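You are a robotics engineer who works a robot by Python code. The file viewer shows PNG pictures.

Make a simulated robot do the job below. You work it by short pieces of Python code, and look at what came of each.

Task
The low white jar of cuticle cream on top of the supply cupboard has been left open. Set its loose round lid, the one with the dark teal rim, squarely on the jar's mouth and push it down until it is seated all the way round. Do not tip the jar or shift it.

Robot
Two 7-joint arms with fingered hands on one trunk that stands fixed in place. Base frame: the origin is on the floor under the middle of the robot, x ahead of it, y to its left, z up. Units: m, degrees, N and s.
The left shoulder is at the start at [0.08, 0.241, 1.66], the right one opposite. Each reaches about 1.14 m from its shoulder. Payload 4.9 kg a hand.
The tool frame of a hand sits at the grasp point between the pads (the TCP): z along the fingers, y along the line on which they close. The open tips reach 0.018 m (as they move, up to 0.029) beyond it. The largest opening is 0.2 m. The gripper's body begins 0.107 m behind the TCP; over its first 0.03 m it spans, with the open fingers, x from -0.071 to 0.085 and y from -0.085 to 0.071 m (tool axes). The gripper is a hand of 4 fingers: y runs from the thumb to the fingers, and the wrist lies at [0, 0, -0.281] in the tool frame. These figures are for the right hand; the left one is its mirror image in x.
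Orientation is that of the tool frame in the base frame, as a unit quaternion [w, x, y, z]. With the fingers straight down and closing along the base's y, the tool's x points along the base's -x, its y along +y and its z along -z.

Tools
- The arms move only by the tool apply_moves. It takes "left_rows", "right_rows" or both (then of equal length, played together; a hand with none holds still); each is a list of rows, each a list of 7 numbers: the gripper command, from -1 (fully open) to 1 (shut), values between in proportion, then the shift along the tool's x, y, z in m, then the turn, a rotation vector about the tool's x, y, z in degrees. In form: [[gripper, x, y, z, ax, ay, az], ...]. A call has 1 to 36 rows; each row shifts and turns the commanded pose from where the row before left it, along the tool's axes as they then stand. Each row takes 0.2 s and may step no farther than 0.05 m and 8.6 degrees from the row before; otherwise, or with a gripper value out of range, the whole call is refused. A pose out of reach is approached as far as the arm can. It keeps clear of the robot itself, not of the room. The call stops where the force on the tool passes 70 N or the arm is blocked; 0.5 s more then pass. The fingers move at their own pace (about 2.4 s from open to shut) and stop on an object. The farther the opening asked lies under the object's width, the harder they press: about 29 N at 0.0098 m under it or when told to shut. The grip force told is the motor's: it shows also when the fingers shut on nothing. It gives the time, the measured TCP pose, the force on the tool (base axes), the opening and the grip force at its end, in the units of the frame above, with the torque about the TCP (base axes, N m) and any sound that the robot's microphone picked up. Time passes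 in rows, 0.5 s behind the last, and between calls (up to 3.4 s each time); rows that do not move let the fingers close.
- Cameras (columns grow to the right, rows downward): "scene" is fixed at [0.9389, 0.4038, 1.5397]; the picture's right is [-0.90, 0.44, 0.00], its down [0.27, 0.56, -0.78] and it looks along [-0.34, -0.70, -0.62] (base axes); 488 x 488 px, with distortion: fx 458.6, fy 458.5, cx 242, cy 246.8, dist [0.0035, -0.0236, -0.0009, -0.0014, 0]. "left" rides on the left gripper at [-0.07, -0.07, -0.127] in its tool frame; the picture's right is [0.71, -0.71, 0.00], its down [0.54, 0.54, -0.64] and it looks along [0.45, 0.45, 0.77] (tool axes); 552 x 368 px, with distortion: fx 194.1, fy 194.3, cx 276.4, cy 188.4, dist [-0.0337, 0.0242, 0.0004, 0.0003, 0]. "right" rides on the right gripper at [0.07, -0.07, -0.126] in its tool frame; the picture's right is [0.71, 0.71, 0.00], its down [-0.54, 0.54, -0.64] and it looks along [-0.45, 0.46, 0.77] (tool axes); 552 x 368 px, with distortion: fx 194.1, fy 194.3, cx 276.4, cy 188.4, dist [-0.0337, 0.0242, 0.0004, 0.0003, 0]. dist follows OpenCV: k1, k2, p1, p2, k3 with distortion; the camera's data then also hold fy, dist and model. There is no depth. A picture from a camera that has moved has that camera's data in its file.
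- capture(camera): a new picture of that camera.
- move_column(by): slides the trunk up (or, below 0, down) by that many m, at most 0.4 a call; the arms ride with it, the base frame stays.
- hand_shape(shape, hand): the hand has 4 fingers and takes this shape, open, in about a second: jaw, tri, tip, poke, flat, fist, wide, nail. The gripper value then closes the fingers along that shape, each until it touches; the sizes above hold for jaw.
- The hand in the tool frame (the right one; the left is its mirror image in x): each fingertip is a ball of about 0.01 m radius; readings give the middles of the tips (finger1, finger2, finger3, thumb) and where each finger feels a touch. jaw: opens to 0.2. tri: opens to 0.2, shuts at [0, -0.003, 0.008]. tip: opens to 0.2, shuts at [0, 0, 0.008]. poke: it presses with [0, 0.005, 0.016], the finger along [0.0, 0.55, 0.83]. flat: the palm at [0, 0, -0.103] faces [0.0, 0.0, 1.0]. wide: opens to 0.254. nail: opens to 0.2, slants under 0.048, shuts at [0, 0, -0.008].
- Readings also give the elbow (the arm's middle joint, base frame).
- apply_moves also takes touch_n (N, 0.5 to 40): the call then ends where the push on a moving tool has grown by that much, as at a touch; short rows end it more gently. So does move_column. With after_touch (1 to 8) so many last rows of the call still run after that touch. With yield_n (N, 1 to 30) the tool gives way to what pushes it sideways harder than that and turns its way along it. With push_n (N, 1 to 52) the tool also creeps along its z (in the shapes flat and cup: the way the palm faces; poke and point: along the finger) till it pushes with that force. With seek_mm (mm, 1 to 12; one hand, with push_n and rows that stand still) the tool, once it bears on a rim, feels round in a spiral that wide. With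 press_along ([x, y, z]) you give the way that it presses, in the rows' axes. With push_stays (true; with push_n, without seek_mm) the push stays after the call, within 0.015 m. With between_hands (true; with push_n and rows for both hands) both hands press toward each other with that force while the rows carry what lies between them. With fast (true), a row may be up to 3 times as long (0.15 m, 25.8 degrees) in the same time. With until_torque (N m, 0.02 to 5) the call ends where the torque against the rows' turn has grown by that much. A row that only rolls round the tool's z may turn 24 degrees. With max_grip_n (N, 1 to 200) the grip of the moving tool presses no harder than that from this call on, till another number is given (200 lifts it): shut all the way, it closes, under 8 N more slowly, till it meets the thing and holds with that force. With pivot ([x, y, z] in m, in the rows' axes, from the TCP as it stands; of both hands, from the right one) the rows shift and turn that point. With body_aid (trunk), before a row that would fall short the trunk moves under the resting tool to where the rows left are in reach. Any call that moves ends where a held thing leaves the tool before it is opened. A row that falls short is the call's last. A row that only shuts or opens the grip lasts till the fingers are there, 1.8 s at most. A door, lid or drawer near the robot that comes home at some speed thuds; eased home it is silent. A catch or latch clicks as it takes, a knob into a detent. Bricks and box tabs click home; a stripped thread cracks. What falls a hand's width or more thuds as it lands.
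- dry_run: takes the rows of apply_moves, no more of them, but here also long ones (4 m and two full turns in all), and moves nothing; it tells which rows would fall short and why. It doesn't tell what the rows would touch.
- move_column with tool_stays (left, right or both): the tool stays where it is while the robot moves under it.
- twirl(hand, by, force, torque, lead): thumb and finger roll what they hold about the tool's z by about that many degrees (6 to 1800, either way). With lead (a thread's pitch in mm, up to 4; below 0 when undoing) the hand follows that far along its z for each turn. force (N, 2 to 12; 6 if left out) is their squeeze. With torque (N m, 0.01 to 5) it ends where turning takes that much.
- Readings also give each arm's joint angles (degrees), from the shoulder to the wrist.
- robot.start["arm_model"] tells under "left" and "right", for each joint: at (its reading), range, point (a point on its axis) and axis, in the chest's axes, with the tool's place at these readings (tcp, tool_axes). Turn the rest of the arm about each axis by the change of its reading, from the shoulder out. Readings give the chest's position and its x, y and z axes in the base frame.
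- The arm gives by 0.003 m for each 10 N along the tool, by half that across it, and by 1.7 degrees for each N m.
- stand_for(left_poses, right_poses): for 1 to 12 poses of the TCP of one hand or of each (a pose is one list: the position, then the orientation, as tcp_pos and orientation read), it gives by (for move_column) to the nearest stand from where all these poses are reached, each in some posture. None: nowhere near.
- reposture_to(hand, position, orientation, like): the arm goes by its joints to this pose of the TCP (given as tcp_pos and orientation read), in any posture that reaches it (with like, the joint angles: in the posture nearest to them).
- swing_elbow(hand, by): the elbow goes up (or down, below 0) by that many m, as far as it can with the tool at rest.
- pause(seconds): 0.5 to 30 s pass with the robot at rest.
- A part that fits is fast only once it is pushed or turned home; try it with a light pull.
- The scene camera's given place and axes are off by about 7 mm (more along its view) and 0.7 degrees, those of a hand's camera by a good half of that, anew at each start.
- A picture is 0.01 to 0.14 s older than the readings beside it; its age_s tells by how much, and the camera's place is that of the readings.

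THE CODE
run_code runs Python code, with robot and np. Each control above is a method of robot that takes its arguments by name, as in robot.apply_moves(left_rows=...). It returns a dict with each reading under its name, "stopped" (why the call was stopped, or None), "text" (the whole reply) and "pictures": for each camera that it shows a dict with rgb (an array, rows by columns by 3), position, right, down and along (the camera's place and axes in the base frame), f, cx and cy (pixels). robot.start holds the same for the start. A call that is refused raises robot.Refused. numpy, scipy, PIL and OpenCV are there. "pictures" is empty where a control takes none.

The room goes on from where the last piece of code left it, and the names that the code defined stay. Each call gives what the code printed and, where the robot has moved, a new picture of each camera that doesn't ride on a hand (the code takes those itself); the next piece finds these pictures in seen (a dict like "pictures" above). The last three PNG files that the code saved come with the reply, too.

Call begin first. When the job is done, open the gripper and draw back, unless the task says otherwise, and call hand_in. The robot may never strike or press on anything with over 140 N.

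Request:
begin()

```text
The code runs in /workdir/runs/start0.
time_s: 0.0
left_tcp_pos: [0.4889, 0.0903, 1.112]
left_orientation: [0.0, 0.0, 1.0, 0.001]
left_contact_force: [-0.6, -0.3, 0.4]
left_wrist_torque: [-0.01, 0.01, 0.03]
left_gripper_width: 0.2
left_finger_force: 0.0
left_shape: jaw
left_fingertips: [[-0.1098, -0.0005, 0.008], [0.0004, 0.1097, 0.0075], [0.1102, -0.0004, 0.0074], [0.0009, -0.1097, 0.0078]]
left_joint angles: [88.0, -45.9, -76.4, 119.3, -45.3, -101.1, 61.8]
left_elbow: [0.1085, -0.0739, 1.3419]
right_tcp_pos: [0.5555, -0.4007, 1.082]
right_orientation: [0.0, 0.0, 1.0, 0.0]
right_contact_force: [0.1, -0.2, 0.5]
right_wrist_torque: [-0.02, 0.01, -0.02]
right_gripper_width: 0.1999
right_finger_force: 0.1
right_shape: jaw
right_fingertips: [[0.1094, -0.0003, 0.0082], [0.0006, 0.1094, 0.0074], [-0.1088, -0.0001, 0.0078], [-0.0004, -0.1103, 0.008]]
right_joint angles: [38.8, 9.1, -22.6, 107.1, 3.8, -115.3, -104.8]
right_elbow: [0.1738, -0.2956, 1.223]
trunk travel left (down, up): [-0.678, 0.162]
chest position: [0.0039, -0.0036, 1.6613]
chest axes: [[1.0, -0.0002, -0.0029], [0.0002, 1.0, 0.0018], [0.0029, -0.0018, 1.0]]
at 0 s; pictures: scene
```

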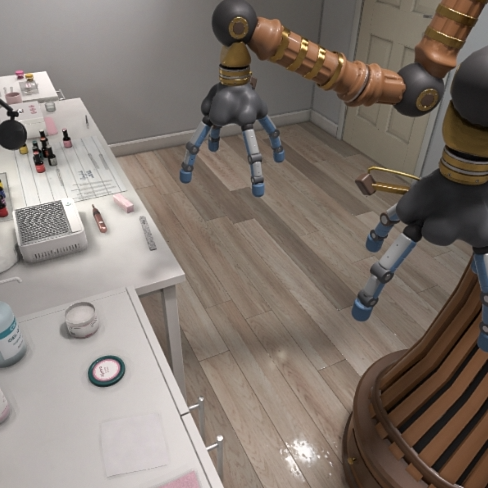

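```python
import numpy as np, cv2
from PIL import Image
print(robot.start.keys())
for k,v in robot.start.items():
    if k not in('pictures','text'): print(k,v)
p=robot.start['pictures']['scene']
print({k:v for k,v in p.items() if k!='rgb'})
im=Image.fromarray(p['rgb']); im.crop((0,260,240,488)).resize((1200,1140),Image.LANCZOS).save('a.png')
for c in ('left','right'):
    r=robot.capture(camera=c); q=r['pictures'][c]
    print({k:v for k,v in q.items() if k!='rgb'})
    Image.fromarray(q['rgb']).resize((1104,736),Image.LANCZOS).save(c+'.png')
```

```text
dict_keys(['stopped', 'text', 'time_s', 'left_tcp_pos', 'left_orientation', 'left_contact_force', 'left_wrist_torque', 'left_gripper_width', 'left_finger_force', 'left_shape', 'left_fingertips', 'left_joint angles', 'left_elbow', 'right_tcp_pos', 'right_orientation', 'right_contact_force', 'right_wrist_torque', 'right_gripper_width', 'right_finger_force', 'right_shape', 'right_fingertips', 'right_joint angles', 'right_elbow', 'trunk travel left (down, up)', 'chest position', 'chest axes', 'pictures', 'arm_model'])
stopped None
time_s 0.0
left_tcp_pos [0.4889, 0.0903, 1.112]
left_orientation [0.0, 0.0, 1.0, 0.001]
left_contact_force [-0.6, -0.3, 0.4]
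left_wrist_torque [-0.01, 0.01, 0.03]
left_gripper_width 0.2
left_finger_force 0.0
left_shape jaw
left_fingertips [[-0.1098, -0.0005, 0.008], [0.0004, 0.1097, 0.0075], [0.1102, -0.0004, 0.0074], [0.0009, -0.1097, 0.0078]]
left_joint angles [88.0, -45.9, -76.4, 119.3, -45.3, -101.1, 61.8]
left_elbow [0.1085, -0.0739, 1.3419]
right_tcp_pos [0.5555, -0.4007, 1.082]
right_orientation [0.0, 0.0, 1.0, 0.0]
right_contact_force [0.1, -0.2, 0.5]
right_wrist_torque [-0.02, 0.01, -0.02]
right_gripper_width 0.1999
right_finger_force 0.1
right_shape jaw
right_fingertips [[0.1094, -0.0003, 0.0082], [0.0006, 0.1094, 0.0074], [-0.1088, -0.0001, 0.0078], [-0.0004, -0.1103, 0.008]]
right_joint angles [38.8, 9.1, -22.6, 107.1, 3.8, -115.3, -104.8]
right_elbow [0.1738, -0.2956, 1.223]
trunk travel left (down, up) [-0.678, 0.162]
chest position [0.0039, -0.0036, 1.6613]
chest axes [[1.0, -0.0002, -0.0029], [0.0002, 1.0, 0.0018], [0.0029, -0.0018, 1.0]]
arm_model {'left': {'at': [87.96, -45.9, -76.44, 119.27, -45.31, -101.11, 61.83], 'range': [[-107.0, 107.0], [-66.0, 124.0], [-147.0, 147.0], [2.0, 147.0], [-164.0, 164.0], [-115.0, 115.0], [-172.0, 172.0]], 'point': [[0.0749, 0.2441, 0.1102], [0.0752, 0.2439, -0.0001], [0.0721, 0.1474, -0.0933], [0.1052, -0.0723, -0.3176], [0.2383, -0.0345, -0.3203], [0.481, 0.0955, -0.2655], [0.4813, 0.0953, -0.3355]], 'axis': [[-0.0029, 0.0018, 1.0], [0.9994, -0.0356, 0.0029], [0.0236, 0.7189, 0.6947], [0.2081, -0.6832, 0.7], [-0.8645, -0.4632, -0.195], [0.4716, -0.8818, 0.0039], [-0.004, 0.0023, 1.0]], 'slides': [False, False, False, False, False, False, False], 'tcp': [0.4821, 0.0949, -0.5462], 'tool_axes': [[-1.0, 0.0006, -0.004], [0.0006, 1.0, -0.0023], [0.004, -0.0023, -1.0]]}, 'right': {'at': [38.84, 9.11, -22.63, 107.09, 3.84, -115.33, -104.82], 'range':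 [[-107.0, 107.0], [-66.0, 124.0], [-147.0, 147.0], [2.0, 147.0], [-164.0, 164.0], [-115.0, 115.0], [-172.0, 172.0]], 'point': [[0.0749, -0.2378, 0.1111], [0.0752, -0.238, 0.0008], [0.0922, -0.2515, -0.1316], [0.171, -0.2944, -0.4344], [0.3027, -0.3321, -0.4144], [0.5474, -0.3966, -0.293], [0.5477, -0.3968, -0.363]], 'axis': [[0.0029, -0.0018, -1.0], [-0.6272, -0.7789, -0.0004], [0.1261, -0.101, -0.9869], [-0.2831, -0.9571, 0.0618], [0.8717, -0.2299, 0.4327], [-0.2557, -0.9668, 0.0015], [0.0049, -0.0028, -1.0]], 'slides': [False, False, False, False, False, False, False], 'tcp': [0.5488, -0.3974, -0.5737], 'tool_axes': [[-1.0, 0.0, -0.0049], [0.0, 1.0, -0.0028], [0.0049, -0.0028, -1.0]]}}
{'position': array([0.9389, 0.4038, 1.5397]), 'right': array([-0.8987,  0.4387,  0.    ]), 'down': array([ 0.2721,  0.5574, -0.7844]), 'along': array([-0.3441, -0.7049, -0.6203]), 'f': 458.6, 'cx': 242.0, 'cy': 246.8, 'fy': 458.5, 'dist': array([ 0.0035, -0.0236, -0.0009, -0.0014,  0.    ]), 'model': 'radial', 'age_s': 0.05}
{'position': array([0.558 , 0.0201, 1.237 ]), 'right': array([-7.073e-01, -7.069e-01,  4.000e-04]), 'down': array([-0.5404,  0.5411,  0.6444]), 'along': array([-0.4557,  0.4555, -0.7647]), 'f': 194.1, 'cx': 276.4, 'cy': 188.4, 'fy': 194.3, 'dist': array([-0.0337,  0.0242,  0.0004,  0.0003,  0.    ]), 'model': 'radial', 'age_s': 0.045}
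{'position': array([ 0.4854, -0.4729,  1.2085]), 'right': array([-7.069e-01,  7.073e-01,  5.000e-04]), 'down': array([0.5426, 0.5418, 0.6419]), 'along': array([ 0.4538,  0.454 , -0.7669]), 'f': 194.1, 'cx': 276.4, 'cy': 188.4, 'fy': 194.3, 'dist': array([-0.0337,  0.0242,  0.0004,  0.0003,  0.    ]), 'model': 'radial', 'age_s': 0.039}
at 0 s; pictures: a.png, left.png, right.png
```

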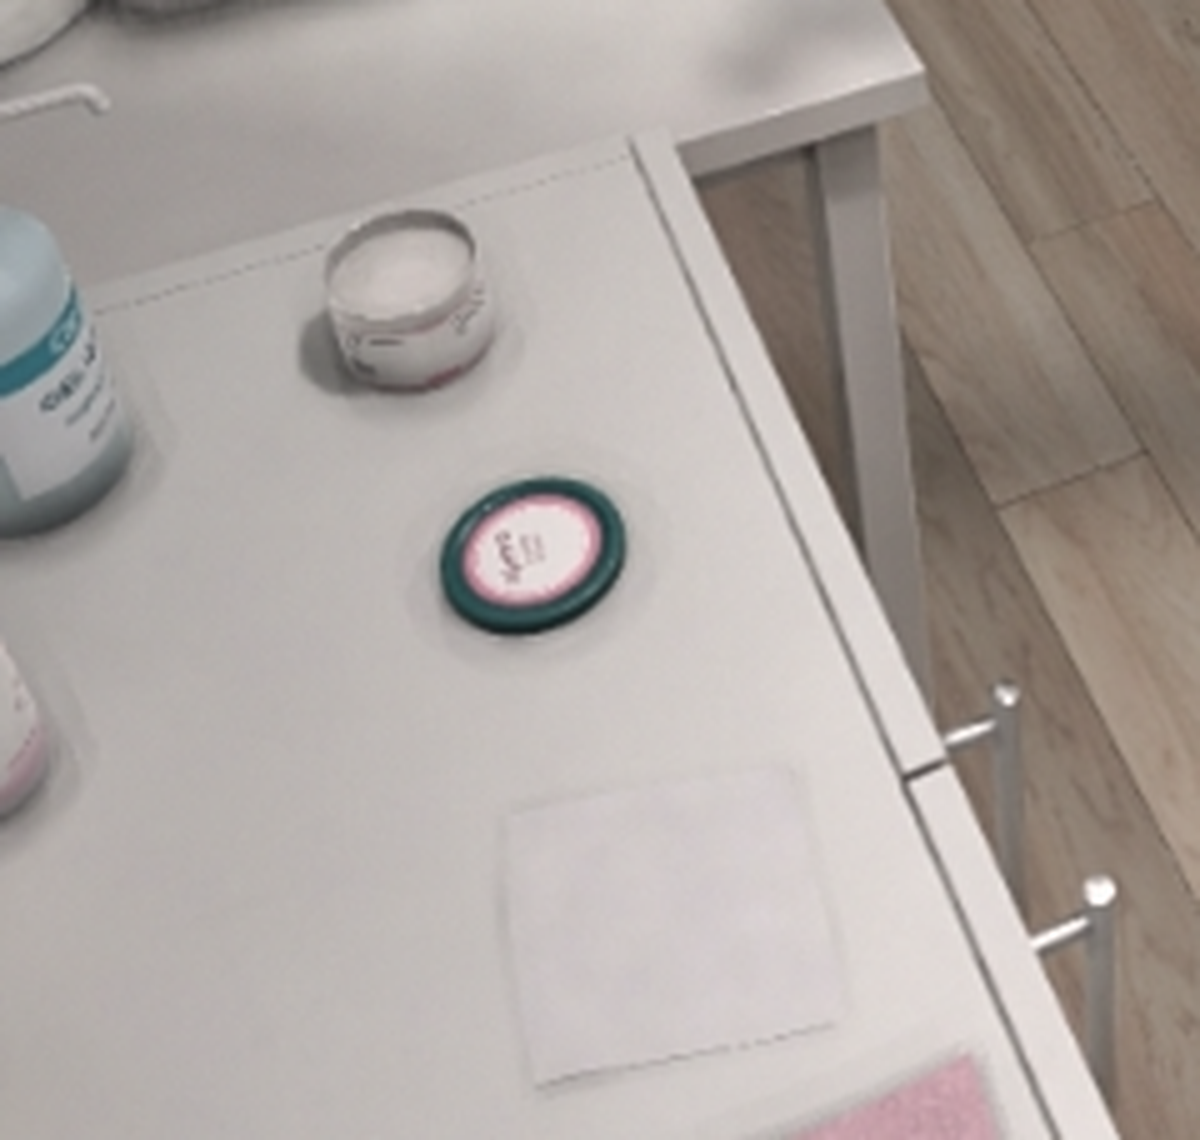

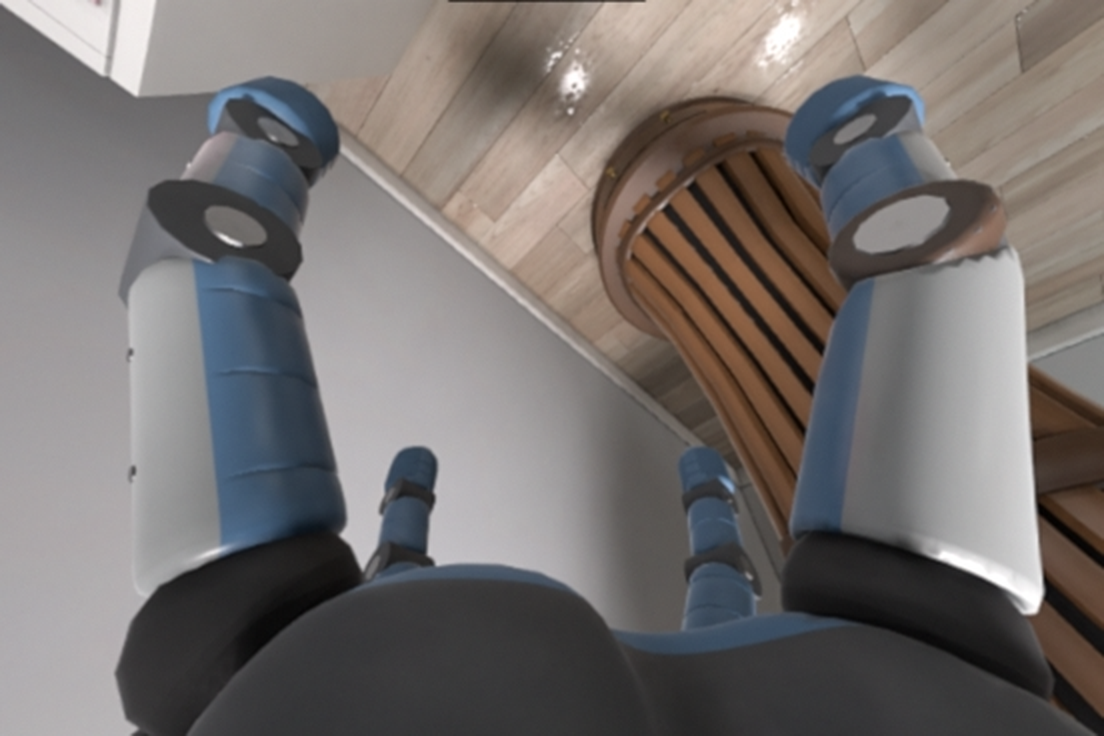

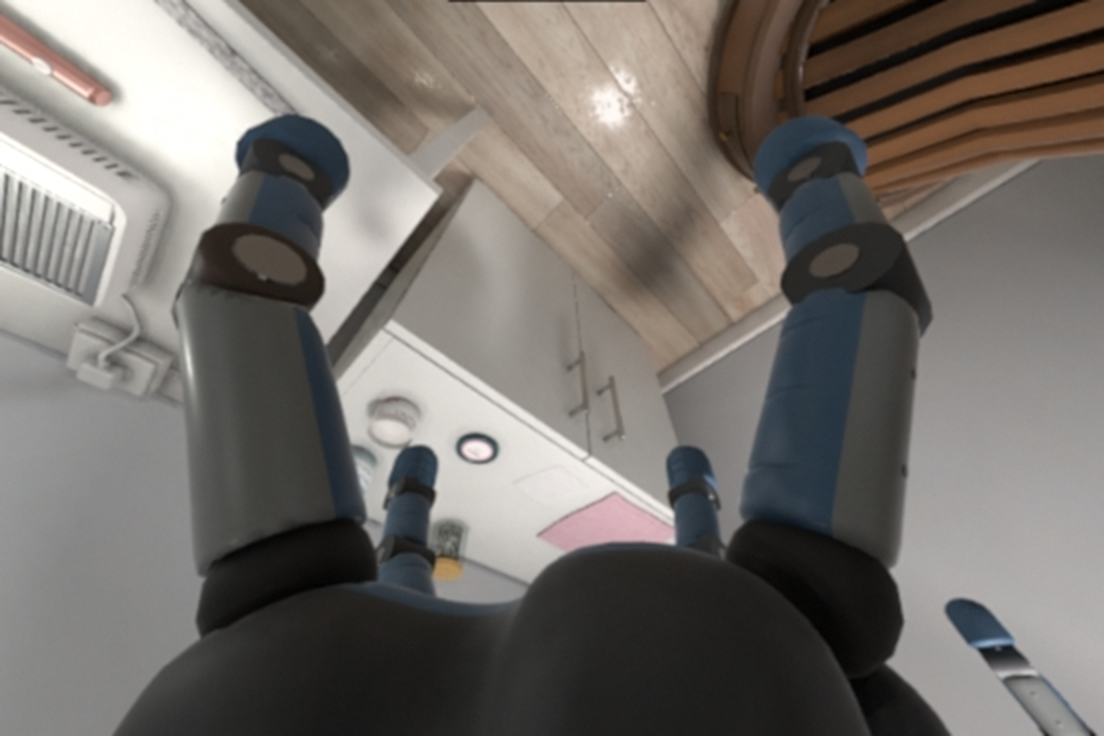

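```python
from scipy.spatial.transform import Rotation as Rot
def K(p): return np.array([[p['f'],0,p['cx']],[0,p['fy'],p['cy']],[0,0,1.]])
def ray(p,u,v):
    n=cv2.undistortPoints(np.array([[[u,v]]],float),K(p),np.array(p['dist'],float))[0,0]
    d=np.array(p['right'])*n[0]+np.array(p['down'])*n[1]+np.array(p['along'])
    return np.array(p['position']),d/np.linalg.norm(d)
def proj(p,X):
    X=np.atleast_2d(X)-p['position']
    c=np.stack([X@p['right'],X@p['down'],X@p['along']],1)
    return cv2.projectPoints(c,np.zeros(3),np.zeros(3),K(p),np.array(p['dist'],float))[0][:,0]
def tri(rs):
    A=np.zeros((3,3));b=np.zeros(3)
    for o,d in rs:
        M=np.eye(3)-np.outer(d,d);A+=M;b+=M@o
    X=np.linalg.solve(A,b)
    return X,[np.linalg.norm(np.cross(X-o,d)) for o,d in rs]
def onz(p,u,v,z):
    o,d=ray(p,u,v); return o+d*(z-o[2])/d[2]
S0=robot.start['pictures']['scene']; R0=robot.capture(camera='right')['pictures']['right']
print('lid',tri([ray(S0,106.2,369.6),ray(R0,238.3,223.5)]))
print('jar',tri([ray(S0,79.6,312.8),ray(R0,195.5,214.5)]))
print('corner',tri([ray(S0,133,285.5),ray(R0,195.5,159.5)]))
print('doorgap',tri([ray(S0,188.5,412),ray(R0,294.5,227.5)]))
Image.fromarray(R0['rgb']).crop((150,140,350,300)).resize((1200,960),Image.LANCZOS).save('a.png')
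Image.fromarray(S0['rgb']).resize((976,976),Image.LANCZOS).save('b.png')
```

```text
lid (array([ 0.93150443, -0.20979339,  0.79238541]), [np.float64(0.003544454504242615), np.float64(0.0035444545042426306)])
jar (array([ 0.94875496, -0.34606689,  0.8301512 ]), [np.float64(0.0041566771599112805), np.float64(0.004156677159911194)])
corner (array([ 0.81866931, -0.43611224,  0.78114701]), [np.float64(0.0019215199741729313), np.float64(0.0019215199741729415)])
doorgap (array([ 0.81814506, -0.05721187,  0.78617481]), [np.float64(0.003469957683691715), np.float64(0.0034699576836919417)])
at 0 s; pictures: a.png, b.png
```

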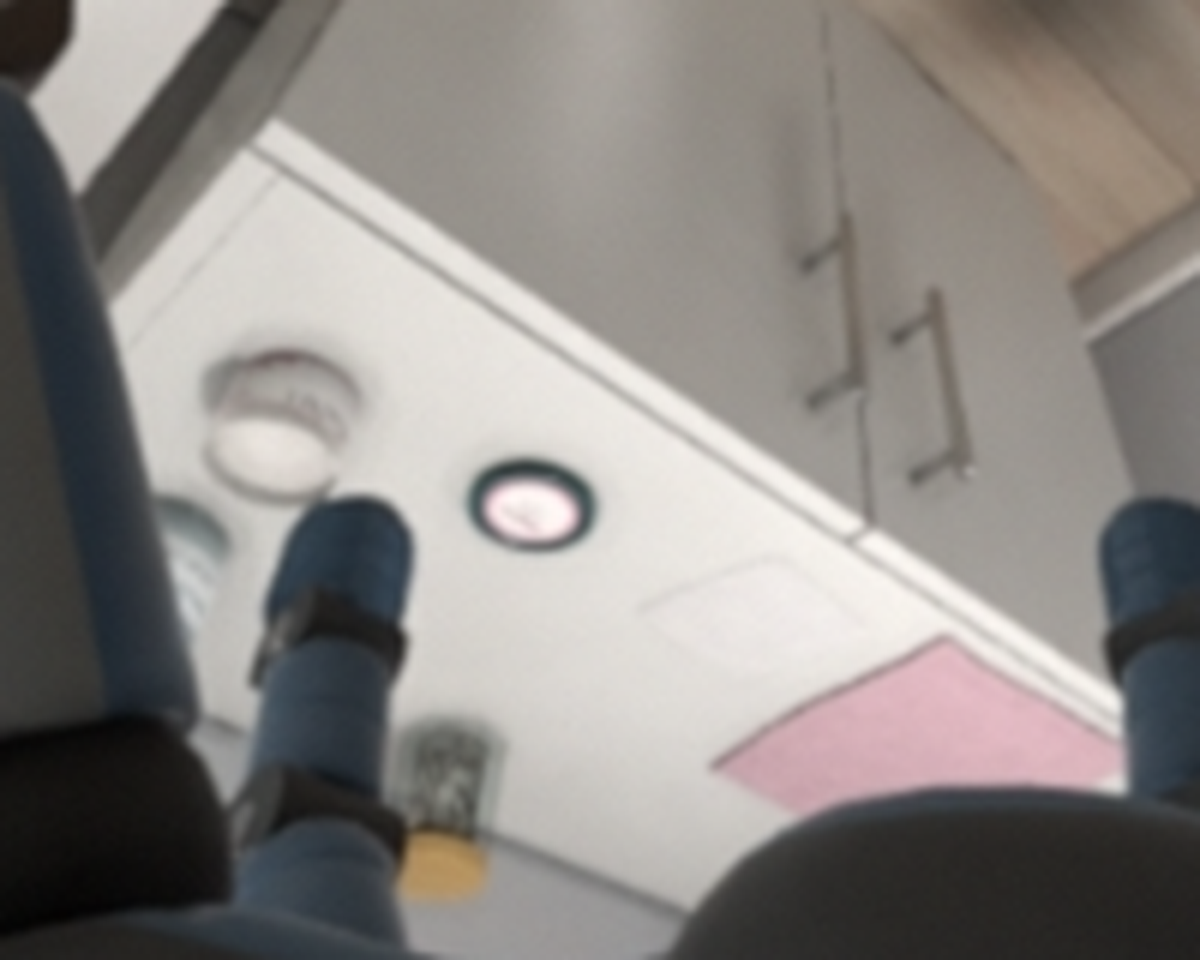

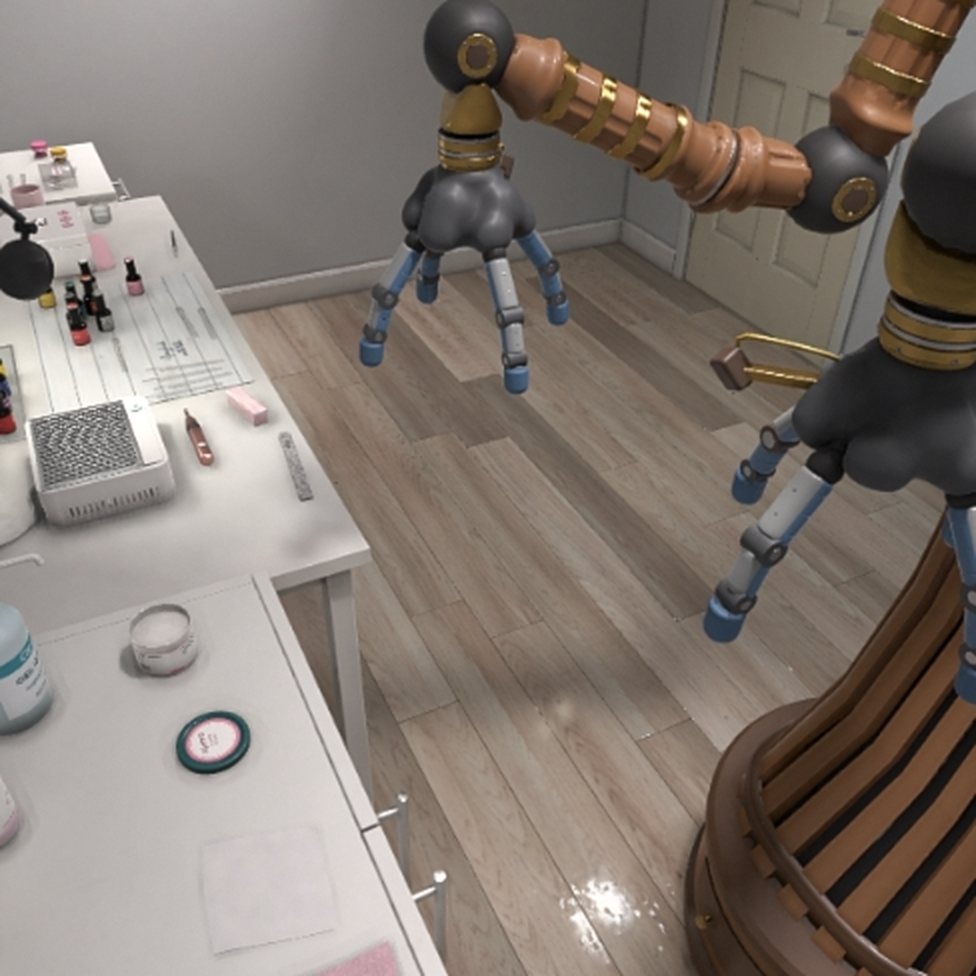

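```python
def q2R(q): return Rot.from_quat([q[1],q[2],q[3],q[0]])
def R2q(R):
    x,y,z,w=R.as_quat(); return [float(w),float(x),float(y),float(z)]
Rdown=q2R([0,0,1,0])
def ori(tilt=0,yaw=0,head=0):
    # tilt: fingers point outward (+x rotated by head); yaw: roll about the tool z
    return Rot.from_euler('z',head,degrees=True)*Rot.from_euler('y',-tilt,degrees=True)*Rdown*Rot.from_euler('z',yaw,degrees=True)
print(ori(10).as_matrix().round(2))
for t in (0,3,5,8,12,20,30):
    for nm,P in (('lid',[0.9315,-0.21,0.80]),('jar',[0.949,-0.346,0.84])):
        try:
            r=robot.stand_for(right_poses=[P+R2q(ori(t))])
            print(t,nm,r['text'])
        except Exception as e: print(t,nm,e)
for nm,u,v in (('bottle edge R',26.5,347),('bottle edge front',4,367),('pink',9,412)):
    print(nm,onz(S0,u,v,0.785))
print('lid',[onz(S0,u,v,0.792).round(4) for u,v in ((88,374),(125,367),(108,355.5),(104,386))])
print('jar',[onz(S0,u,v,0.83).round(4) for u,v in ((65,316),(95.5,310),(82,302),(78,324))])
```

```text
[[-0.98  0.    0.17]
 [ 0.    1.    0.  ]
 [-0.17  0.   -0.98]]
0 lid by: None
0 jar by: None
3 lid by: None
3 jar by: None
5 lid by: None
5 jar by: None
8 lid by: -0.5
8 jar by: None
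12 lid by: -0.5
12 jar by: -0.5
20 lid by: -0.5
20 jar by: -0.5
30 lid by: -0.6
30 jar by: -0.5
bottle edge R [ 1.0697735  -0.34807807  0.785     ]
bottle edge front [ 1.11570647 -0.31420529  0.785     ]
pink [ 1.11508056 -0.20302462  0.785     ]
lid [array([ 0.9682, -0.2184,  0.792 ]), array([ 0.8993, -0.2032,  0.792 ]), array([ 0.9229, -0.2461,  0.792 ]), array([ 0.9465, -0.1775,  0.792 ])]
jar [array([ 0.9806, -0.355 ,  0.83  ]), array([ 0.9196, -0.3445,  0.83  ]), array([ 0.9407, -0.3812,  0.83  ]), array([ 0.9603, -0.3204,  0.83  ])]
at 0 s; pictures: scene
```

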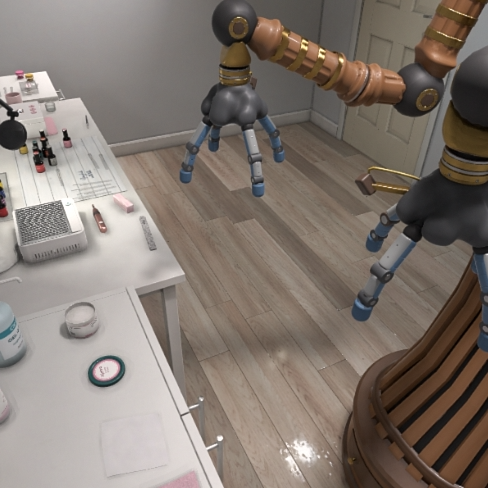

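```python
shots=[]
for sh in ('tri','nail','tip'):
    r=robot.hand_shape(shape=sh,hand='right')
    print(sh,r['right_fingertips'],r['right_gripper_width'])
    r=robot.apply_moves(right_rows=[[0.28,0,0,0,0,0,0]])
    print('  ',r['right_fingertips'],r['right_gripper_width'],r['pictures'].keys())
    s=robot.capture(camera='scene')['pictures']['scene']
    shots.append(np.array(Image.fromarray(s['rgb']).crop((150,40,330,220)).resize((540,540),Image.LANCZOS)))
Image.fromarray(np.hstack(shots)).save('a.png')
print(r['text'])
```

```text
tri [[0.1094, -0.0003, 0.0082], [0.0006, 0.1094, 0.0074], [-0.1088, -0.0001, 0.0078], [-0.0004, -0.1103, 0.008]] 0.1999
   [[0.0439, -0.0002, 0.0074], [0.0, 0.0434, 0.0086], [-0.0443, -0.0011, 0.0082], [0.0004, -0.0452, 0.0081]] 0.0699 dict_keys([])
nail [[0.144, 0.0008, -0.0108], [-0.0002, 0.1096, 0.0094], [-0.1438, -0.0005, -0.0109], [0.0, -0.1092, 0.0091]] 0.1915
   [[0.146, 0.0006, -0.0125], [0.0001, 0.0449, 0.0083], [-0.1455, -0.0002, -0.0125], [-0.0004, -0.046, 0.0082]] 0.0719 dict_keys([])
tip [[0.146, 0.0006, -0.0125], [0.0003, 0.1086, 0.0072], [-0.1455, -0.0002, -0.0125], [0.0003, -0.1088, 0.0074]] 0.1867
   [[0.1459, 0.0002, -0.0136], [-0.0006, 0.0443, 0.0076], [-0.1455, -0.0002, -0.0125], [0.0001, -0.0458, 0.0078]] 0.0705 dict_keys([])
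time_s: 11.7
left_tcp_pos: [0.4892, 0.0901, 1.112]
left_orientation: [-0.001, 0.0, 1.0, 0.001]
left_contact_force: [0.5, -0.3, 0.2]
left_mean force: [0.11, -0.08, -0.15]
left_wrist_torque: [-0.01, 0.01, 0.0]
left_gripper_width: 0.2
left_finger_force: 0.1
left_shape: jaw
left_fingertips: [[-0.1098, -0.0005, 0.008], [0.0004, 0.1097, 0.0075], [0.1102, -0.0004, 0.0074], [0.0009, -0.1097, 0.0078]]
left_joint angles: [88.0, -45.9, -76.5, 119.2, -45.4, -101.1, 61.9]
left_elbow: [0.1085, -0.0739, 1.3419]
right_tcp_pos: [0.5557, -0.4005, 1.0818]
right_orientation: [-0.001, 0.0, 1.0, 0.001]
right_contact_force: [0.3, -0.2, 0.0]
right_mean force: [0.15, 0.07, 0.03]
right_wrist_torque: [-0.01, 0.05, 0.01]
right_gripper_width: 0.0705
right_finger_force: 0.1
right_shape: tip
right_fingertips: [[0.1459, 0.0002, -0.0136], [-0.0006, 0.0443, 0.0076], [-0.1455, -0.0002, -0.0125], [0.0001, -0.0458, 0.0078]]
right_joint angles: [38.8, 9.2, -22.6, 107.0, 3.9, -115.4, -104.8]
right_elbow: [0.1747, -0.2965, 1.2245]
right joints allow a turn about the tool's z of: [280.0, -70.0]
trunk travel left (down, up): [-0.678, 0.162]
chest position: [0.004, -0.0036, 1.6613]
chest axes: [[1.0, 0.0, -0.0029], [0.0, 1.0, 0.0018], [0.0029, -0.0018, 1.0]]
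at 12 s; pictures: scene, a.png
```

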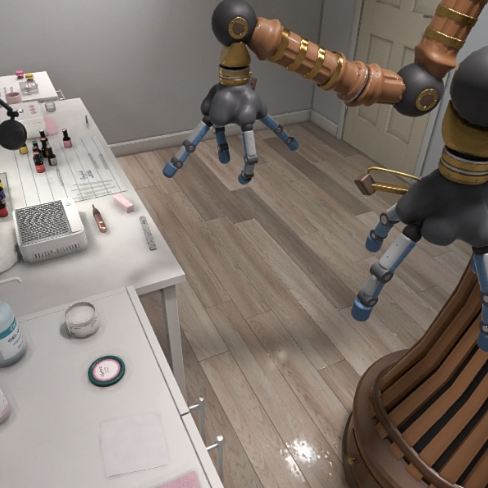

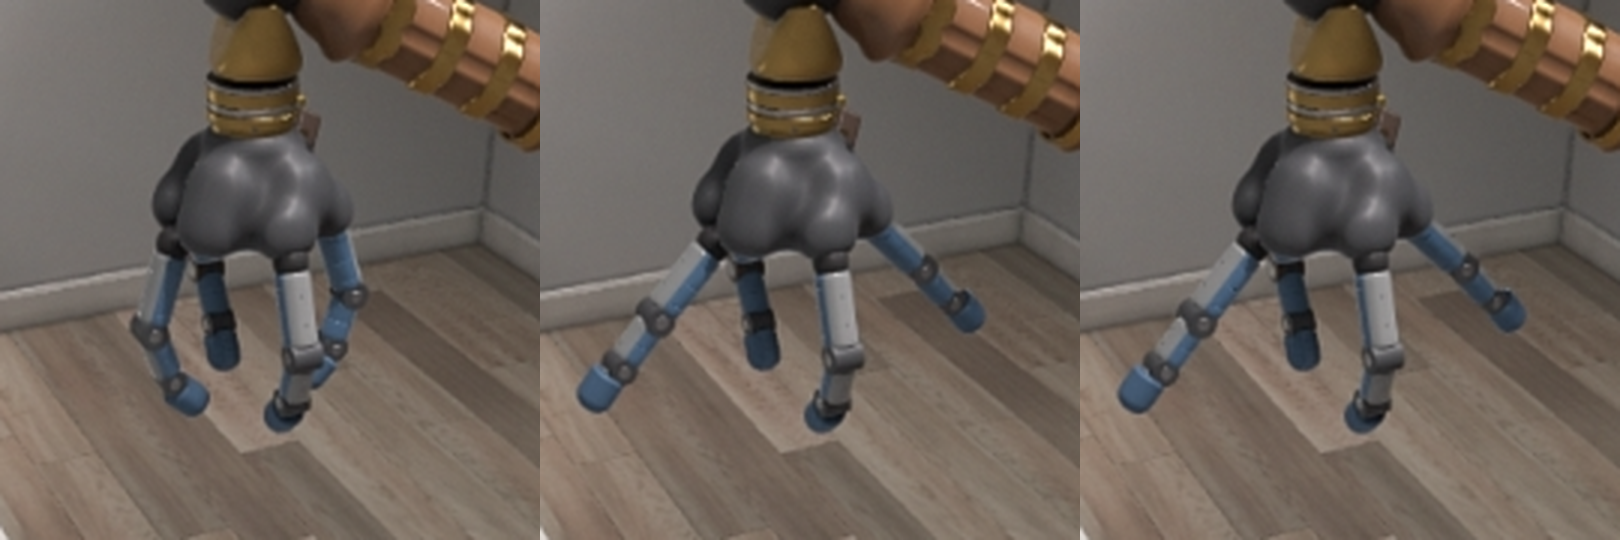

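```python
last={'r':r}
G={'right':0.0,'left':-1.0}
def state(): 
    return last['r']
def pose(h,r=None):
    r=r or last['r']; return np.array(r[h+'_tcp_pos']),q2R(r[h+'_orientation'])
def mkrows(p0,R0_,p1,R1,g,step=0.03,ang=6):
    dR=(R0_.inv()*R1).as_rotvec()
    n=int(max(1,np.ceil(np.linalg.norm(p1-p0)/step),np.ceil(np.degrees(np.linalg.norm(dR))/ang)))
    rows=[];Rc=R0_
    for i in range(n):
        d=Rc.inv().apply((p1-p0)/n)
        rows.append([float(g)]+[float(x) for x in d]+[float(x) for x in np.degrees(dR/n)])
        Rc=Rc*Rot.from_rotvec(dR/n)
    return rows
def brief(r,h='right'):
    print('stopped',r['stopped'],'| pos',r[h+'_tcp_pos'],'q',r[h+'_orientation'],'F',r[h+'_contact_force'],'T',r[h+'_wrist_torque'],'w',r[h+'_gripper_width'],'gf',r[h+'_finger_force'],'J',r[h+'_joint angles'],'elbow',r[h+'_elbow'],'chest',r['chest position'])
    for l in r['text'].split('\n'):
        if any(w in l.lower() for w in('sound','touch','short','mean','click','felt','slid')) and not l.startswith('left' if h=='right' else 'right'): print('   ',l)
def goto(h,p1,R1=None,g=None,step=0.03,ang=6,dry=False,**kw):
    p0,R0_=pose(h)
    if R1 is None: R1=R0_
    if g is None: g=G[h]
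    rows=mkrows(p0,R0_,np.array(p1,float),R1,g,step,ang)
    if dry:
        d=robot.dry_run(**{h+'_rows':rows}); print(d['text']); return d
    G[h]=g
    r=robot.apply_moves(**{h+'_rows':rows},**kw); last['r']=r; brief(r,h); return r
def cap(c,name=None,scale=2,crop=None):
    p=robot.capture(camera=c)['pictures'][c]
    if name:
        im=Image.fromarray(p['rgb'])
        if crop: im=im.crop(crop)
        im.resize((int(im.width*scale),int(im.height*scale)),Image.LANCZOS).save(name)
    return p
goto('right',[0.74,-0.28,1.06],ori(18),dry=True)
```

```text
every row is in reach
right fingertips at the last pose, as now bent (base frame): [[0.595, -0.279, 1.029], [0.741, -0.234, 1.054], [0.873, -0.279, 1.119], [0.741, -0.325, 1.054]]
at 12 s; pictures: scene
```

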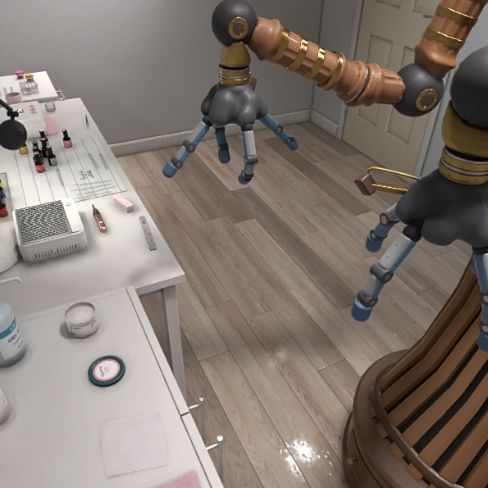

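```python
r=goto('right',[0.76,-0.28,1.06],ori(18),g=0.0)
V=[]  # (picture, tcp pose)
def view(name=None,**k):
    rr=robot.capture(camera='right'); p=rr['pictures']['right']
    V.append((p,pose('right')))
    if name:
        Image.fromarray(p['rgb']).resize((1104,736),Image.LANCZOS).save(name)
    return p
view('a.png')
r=robot.move_column(by=-0.08); last['r']=r; brief(r)
r=robot.move_column(by=-0.2,tool_stays='right'); last['r']=r; brief(r); print(r['left_tcp_pos'])
view('b.png');
```

```text
stopped None | pos [0.757, -0.2802, 1.0606] q [0.156, 0.0, 0.988, -0.001] F [-0.7, 0.3, 0.3] T [-0.02, 0.01, 0.0] w 0.0987 gf 0.0 J [23.7, 19.9, -26.5, 88.8, 7.7, -88.3, -86.2] elbow [0.26, -0.2995, 1.2542] chest [0.0053, -0.0036, 1.6597]
stopped None | pos [0.757, -0.279, 0.9807] q [0.156, 0.0, 0.988, -0.001] F [-0.9, -1.0, 0.8] T [0.02, 0.02, 0.0] w 0.0987 gf 0.0 J [24.3, 20.0, -27.3, 88.9, 7.9, -88.4, -85.9] elbow [0.2574, -0.2992, 1.1697] chest [0.0061, -0.0031, 1.5807]
stopped None | pos [0.7572, -0.2794, 0.9805] q [0.156, -0.001, 0.988, -0.001] F [-0.2, -0.8, -0.7] T [-0.02, -0.01, -0.01] w 0.0987 gf 0.0 J [22.6, 30.6, -25.0, 103.0, 12.9, -112.1, -81.9] elbow [0.3263, -0.326, 1.0167] chest [0.0043, -0.003, 1.3821]
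[0.4873, 0.0904, 0.8319]
at 19 s; pictures: scene, a.png, b.png
```

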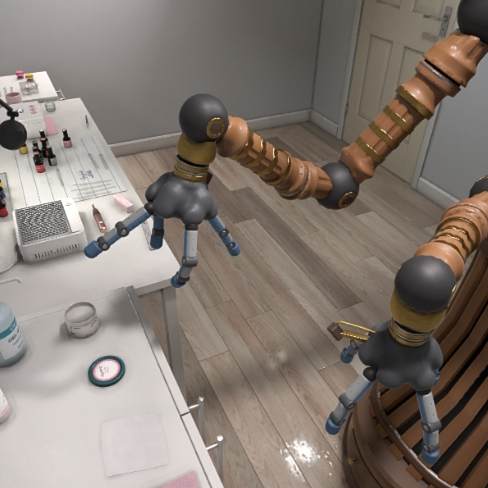

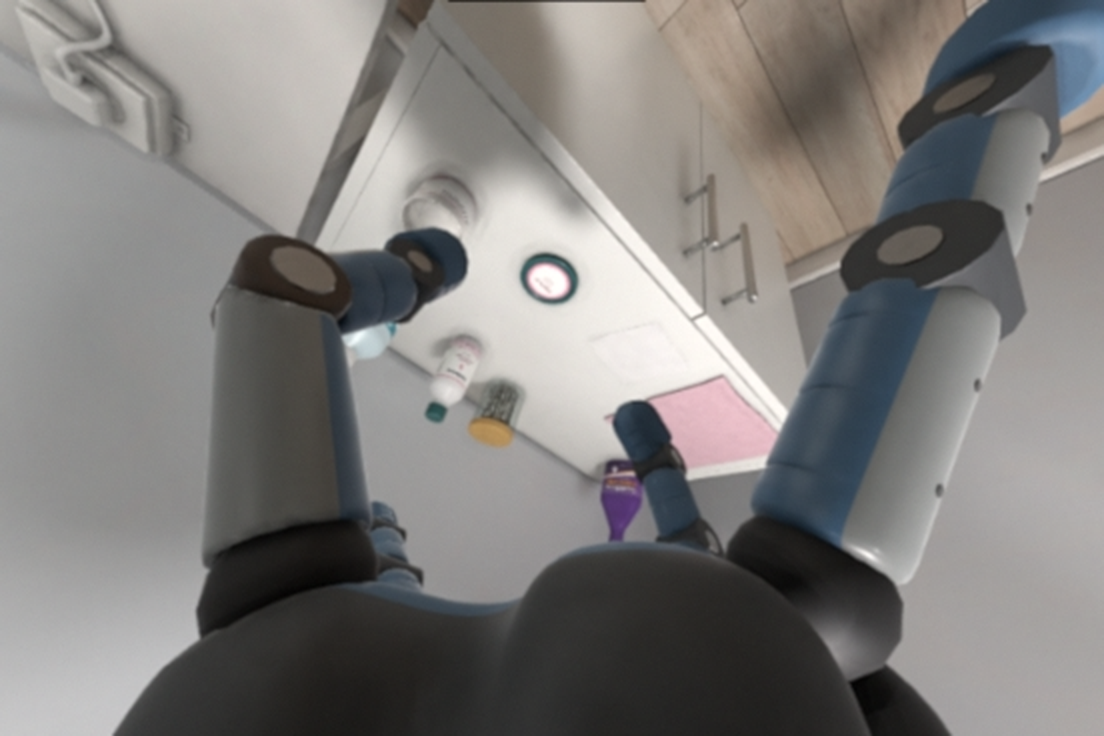

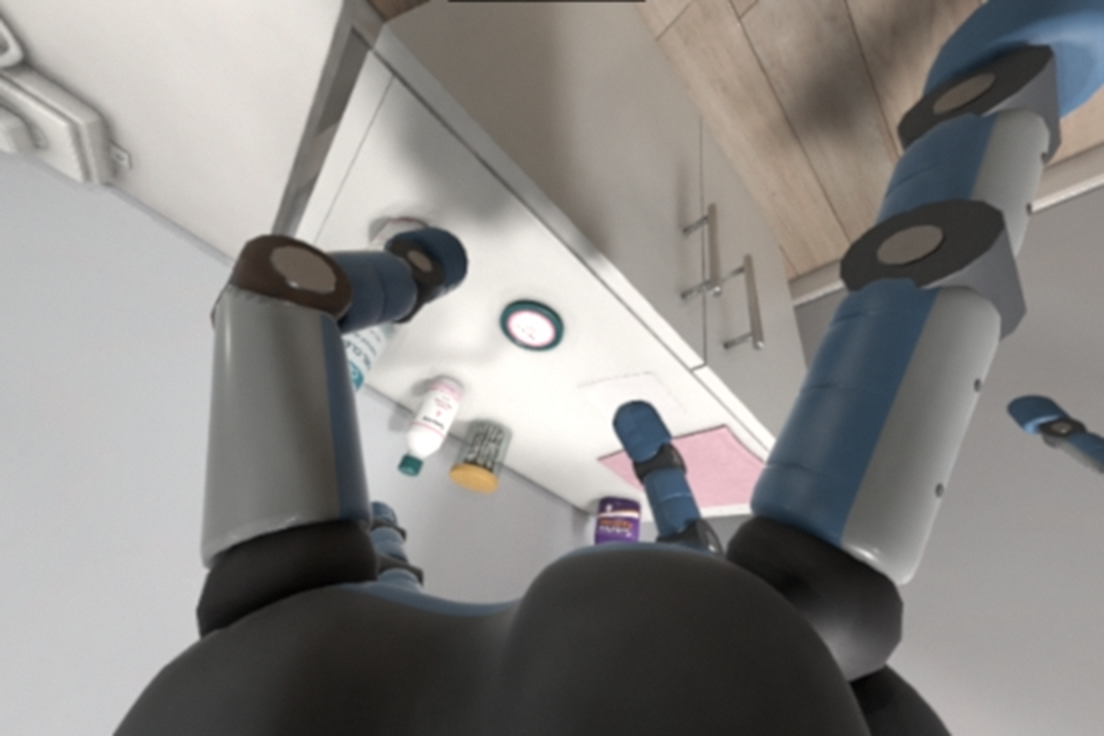

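```python
o,d=ray(S0,20.5,280.5)
for y in(-0.30,-0.35,-0.4): print((o+d*(y-o[1])/d[1]).round(3))
r=goto('right',[0.84,-0.34,0.93],ori(15),g=-0.4)
view('a.png')
r=robot.move_column(by=-0.12,tool_stays='right'); last['r']=r; brief(r); print(r['left_tcp_pos'])
r=goto('right',[0.87,-0.22,0.89],ori(15))
view('b.png');
```

```text
[ 1.027 -0.3    0.995]
[ 1.033 -0.35   0.956]
[ 1.039 -0.4    0.917]
stopped None | pos [0.8402, -0.3407, 0.9299] q [0.13, 0.003, 0.992, 0.002] F [-0.1, 0.0, -0.2] T [0.0, 0.02, -0.01] w 0.1392 gf 0.1 J [22.8, 39.2, -23.2, 80.3, 15.4, -101.1, -87.1] elbow [0.3783, -0.3486, 1.0567] chest [0.0065, -0.0031, 1.381]
stopped None | pos [0.8403, -0.341, 0.9303] q [0.132, 0.002, 0.991, 0.0] F [0.5, 0.1, -0.6] T [0.0, 0.0, 0.01] w 0.1392 gf 0.1 J [22.0, 46.6, -21.5, 84.9, 18.0, -112.5, -85.0] elbow [0.4128, -0.3581, 0.9827] chest [0.0049, -0.0028, 1.2621]
[0.4879, 0.091, 0.7116]
stopped None | pos [0.8691, -0.2193, 0.8913] q [0.131, -0.001, 0.991, 0.0] F [0.5, 0.3, -0.4] T [0.0, -0.01, 0.04] w 0.1393 gf 0.0 J [12.5, 46.8, -23.7, 78.8, 16.0, -106.7, -76.8] elbow [0.426, -0.3018, 0.9829] chest [0.0051, -0.0019, 1.2626]
at 25 s; pictures: scene, a.png, b.png
```

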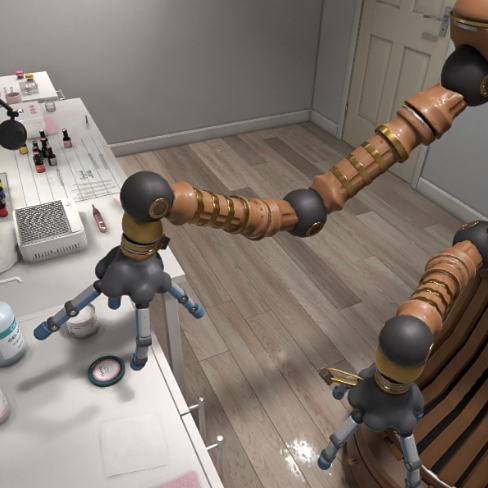

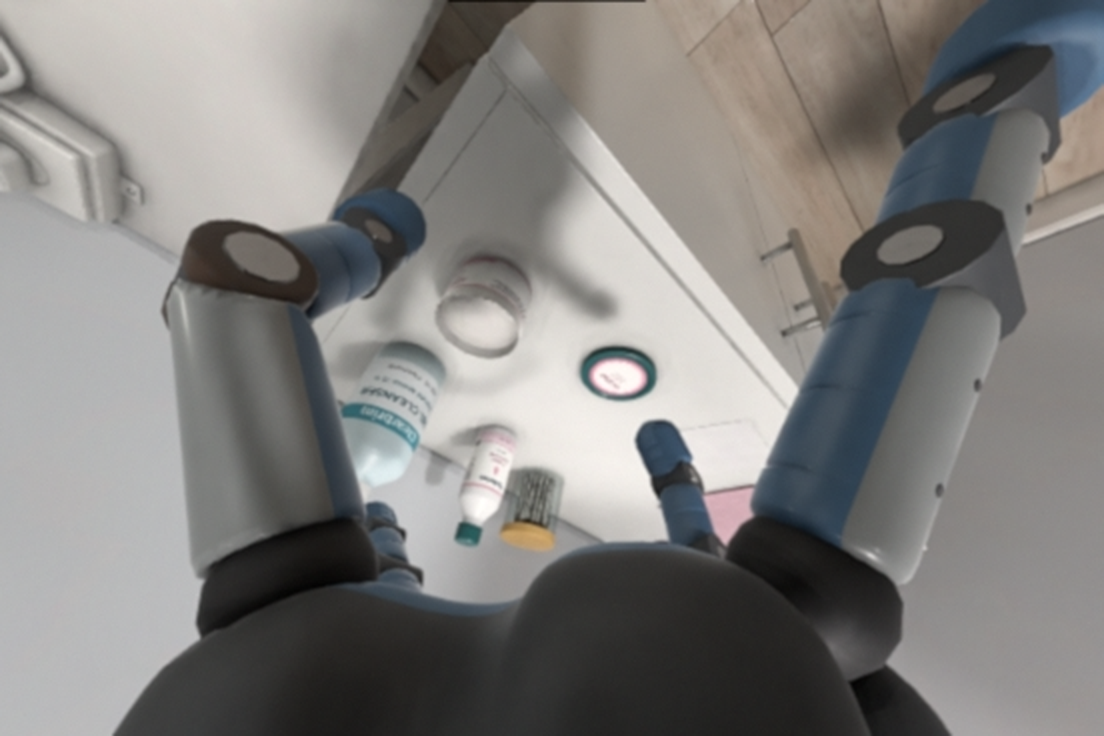

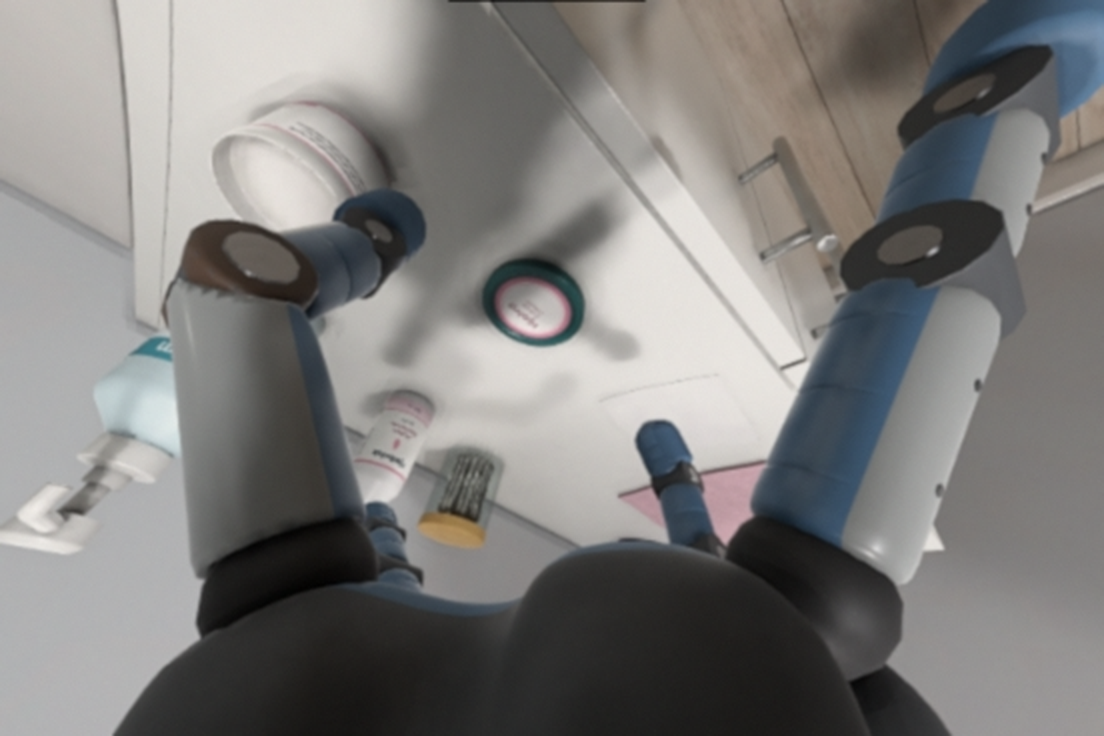

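```python
def crop(p,c,h,s):
    x0,y0=int(c[0]-h),int(c[1]-h)
    return np.array(Image.fromarray(p['rgb']).crop((x0,y0,x0+2*h,y0+2*h)).resize((2*h*s,2*h*s),Image.BICUBIC)),(x0,y0)
L0=np.array([0.9315,-0.21,0.792]);J0=np.array([0.949,-0.346,0.82])
ims=[crop(V[3][0],proj(V[3][0],L0)[0],40,8)[0],crop(V[2][0],proj(V[2][0],J0)[0],40,8)[0]]
Image.fromarray(np.hstack(ims)).save('a.png')
p=V[3][0]
for uv in ((20,255),(1,270),(30,245)):
    print(uv,tri([ray(S0,20.5,280.5),ray(p,*uv)]))
Image.fromarray(p['rgb']).crop((0,150,140,300)).resize((840,900),Image.LANCZOS).save('b.png')
print(proj(p,[[1.033,-0.35,0.956],[1.11,-0.35,0.97],[1.11,-0.35,0.785]]))
```

```text
(20, 255) (array([ 1.03050693, -0.33231103,  0.97360204]), [np.float64(0.0032199656789563018), np.float64(0.003219965678956401)])
(1, 270) (array([ 1.02938006, -0.32970475,  0.98126896]), [np.float64(0.00770527089395898), np.float64(0.0077052708939589)])
(30, 245) (array([ 1.03118894, -0.33494842,  0.96787944]), [np.float64(0.0003080375051411277), np.float64(0.00030803750514146)])
[[ 20.8393689  224.84898339]
 [ 16.57225715 254.4420717 ]
 [134.45369586 145.34929375]]
at 25 s; pictures: a.png, b.png
```

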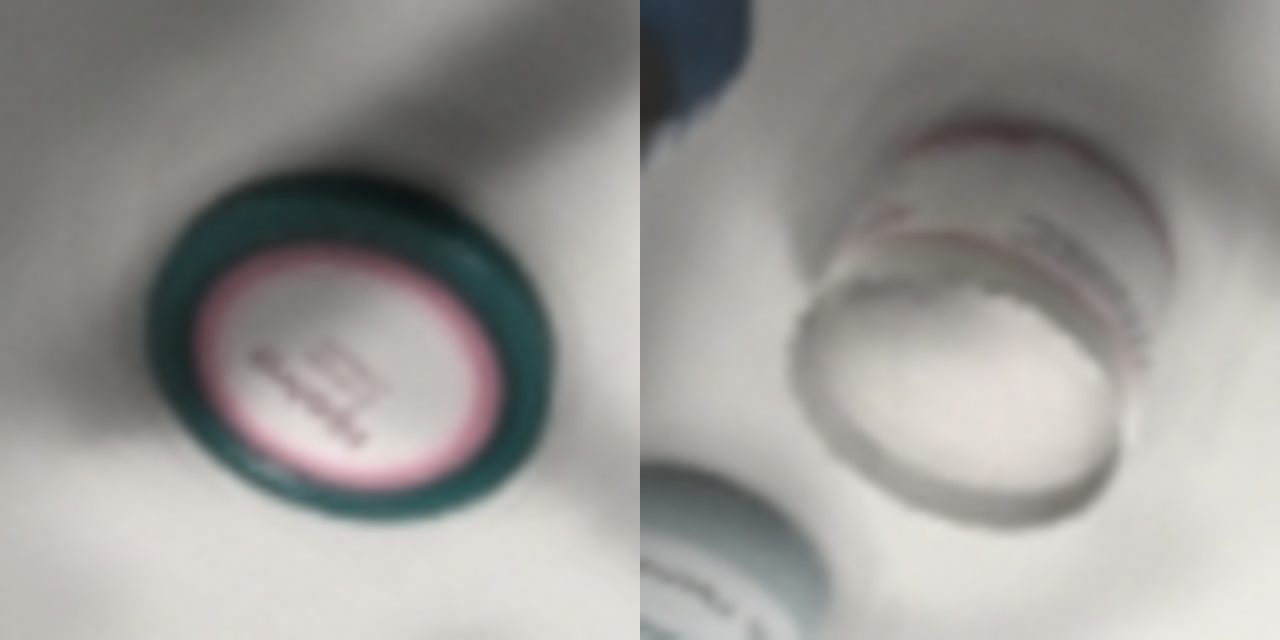

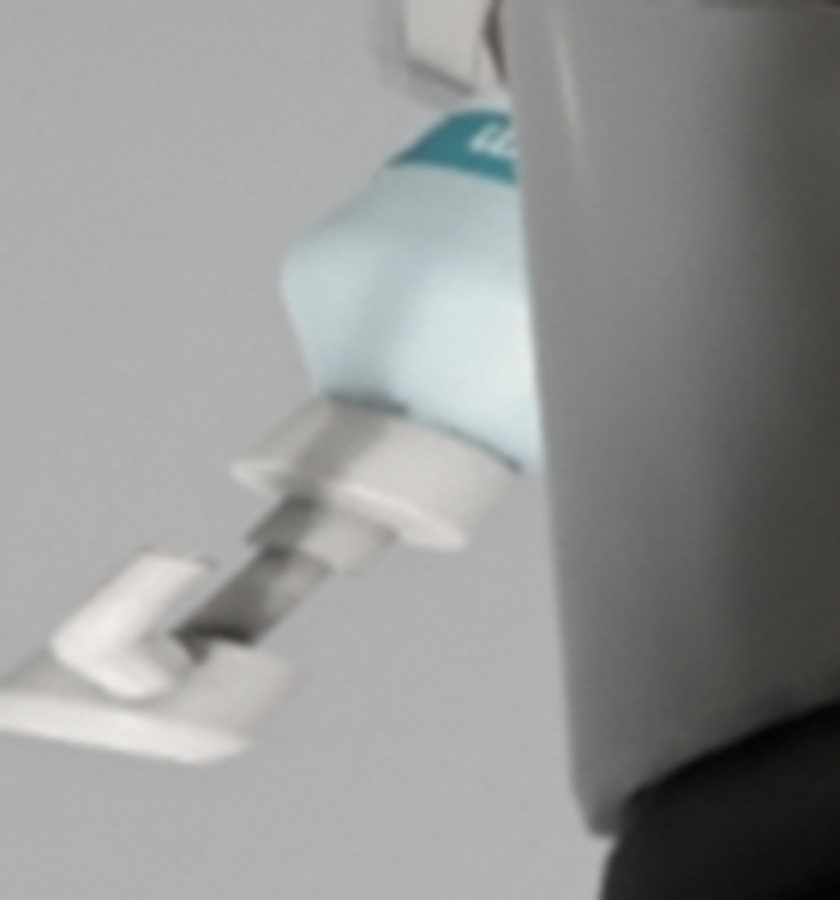

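```python
ims=[]
def v2():
    robot.pause(seconds=0.5)
    rr=robot.pause(seconds=0.5); last['r']=rr
    p=view(); ims.append(p['rgb']); return p
r=goto('right',[0.88,-0.20,0.875],ori(15,0),g=-0.7); v2()
r=goto('right',[0.87,-0.20,0.885],ori(15,45)); v2()
r=goto('right',[0.88,-0.21,0.875],ori(15,90)); v2()
r=goto('right',[0.88,-0.33,0.89],ori(15,90)); v2()
Image.fromarray(np.vstack([np.hstack(ims[:2]),np.hstack(ims[2:4])])).save('a.png')
```

```text
stopped None | pos [0.8787, -0.1992, 0.8756] q [0.131, -0.001, 0.991, 0.001] F [0.2, 0.3, 0.5] T [0.04, -0.02, 0.0] w 0.1646 gf 0.1 J [10.6, 47.4, -24.0, 75.3, 15.7, -103.9, -75.7] elbow [0.4307, -0.2889, 0.9885] chest [0.0054, -0.0016, 1.2627]
stopped None | pos [0.8722, -0.2006, 0.8861] q [0.119, 0.383, 0.915, 0.049] F [-0.1, -0.5, 0.2] T [-0.01, 0.0, 0.0] w 0.1697 gf 0.0 J [4.8, 45.6, -13.5, 77.3, 8.3, -106.9, -35.2] elbow [0.4272, -0.265, 0.9782] chest [0.0049, -0.0019, 1.2627]
stopped None | pos [0.8791, -0.2094, 0.8724] q [0.091, 0.701, 0.701, 0.095] F [-0.1, 0.2, 0.6] T [-0.02, -0.02, 0.02] w 0.1697 gf 0.1 J [-0.8, 44.9, -2.8, 75.5, 1.6, -105.0, 3.5] elbow [0.425, -0.2347, 0.9744] chest [0.005, -0.0018, 1.2626]
stopped None | pos [0.8786, -0.3322, 0.893] q [0.095, 0.701, 0.7, 0.094] F [0.2, -0.5, 0.1] T [-0.02, 0.01, 0.04] w 0.1697 gf 0.1 J [7.8, 46.5, -1.2, 75.4, 2.7, -106.4, -5.6] elbow [0.4297, -0.289, 0.9849] chest [0.0066, -0.0022, 1.2624]
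at 35 s; pictures: scene, a.png
```

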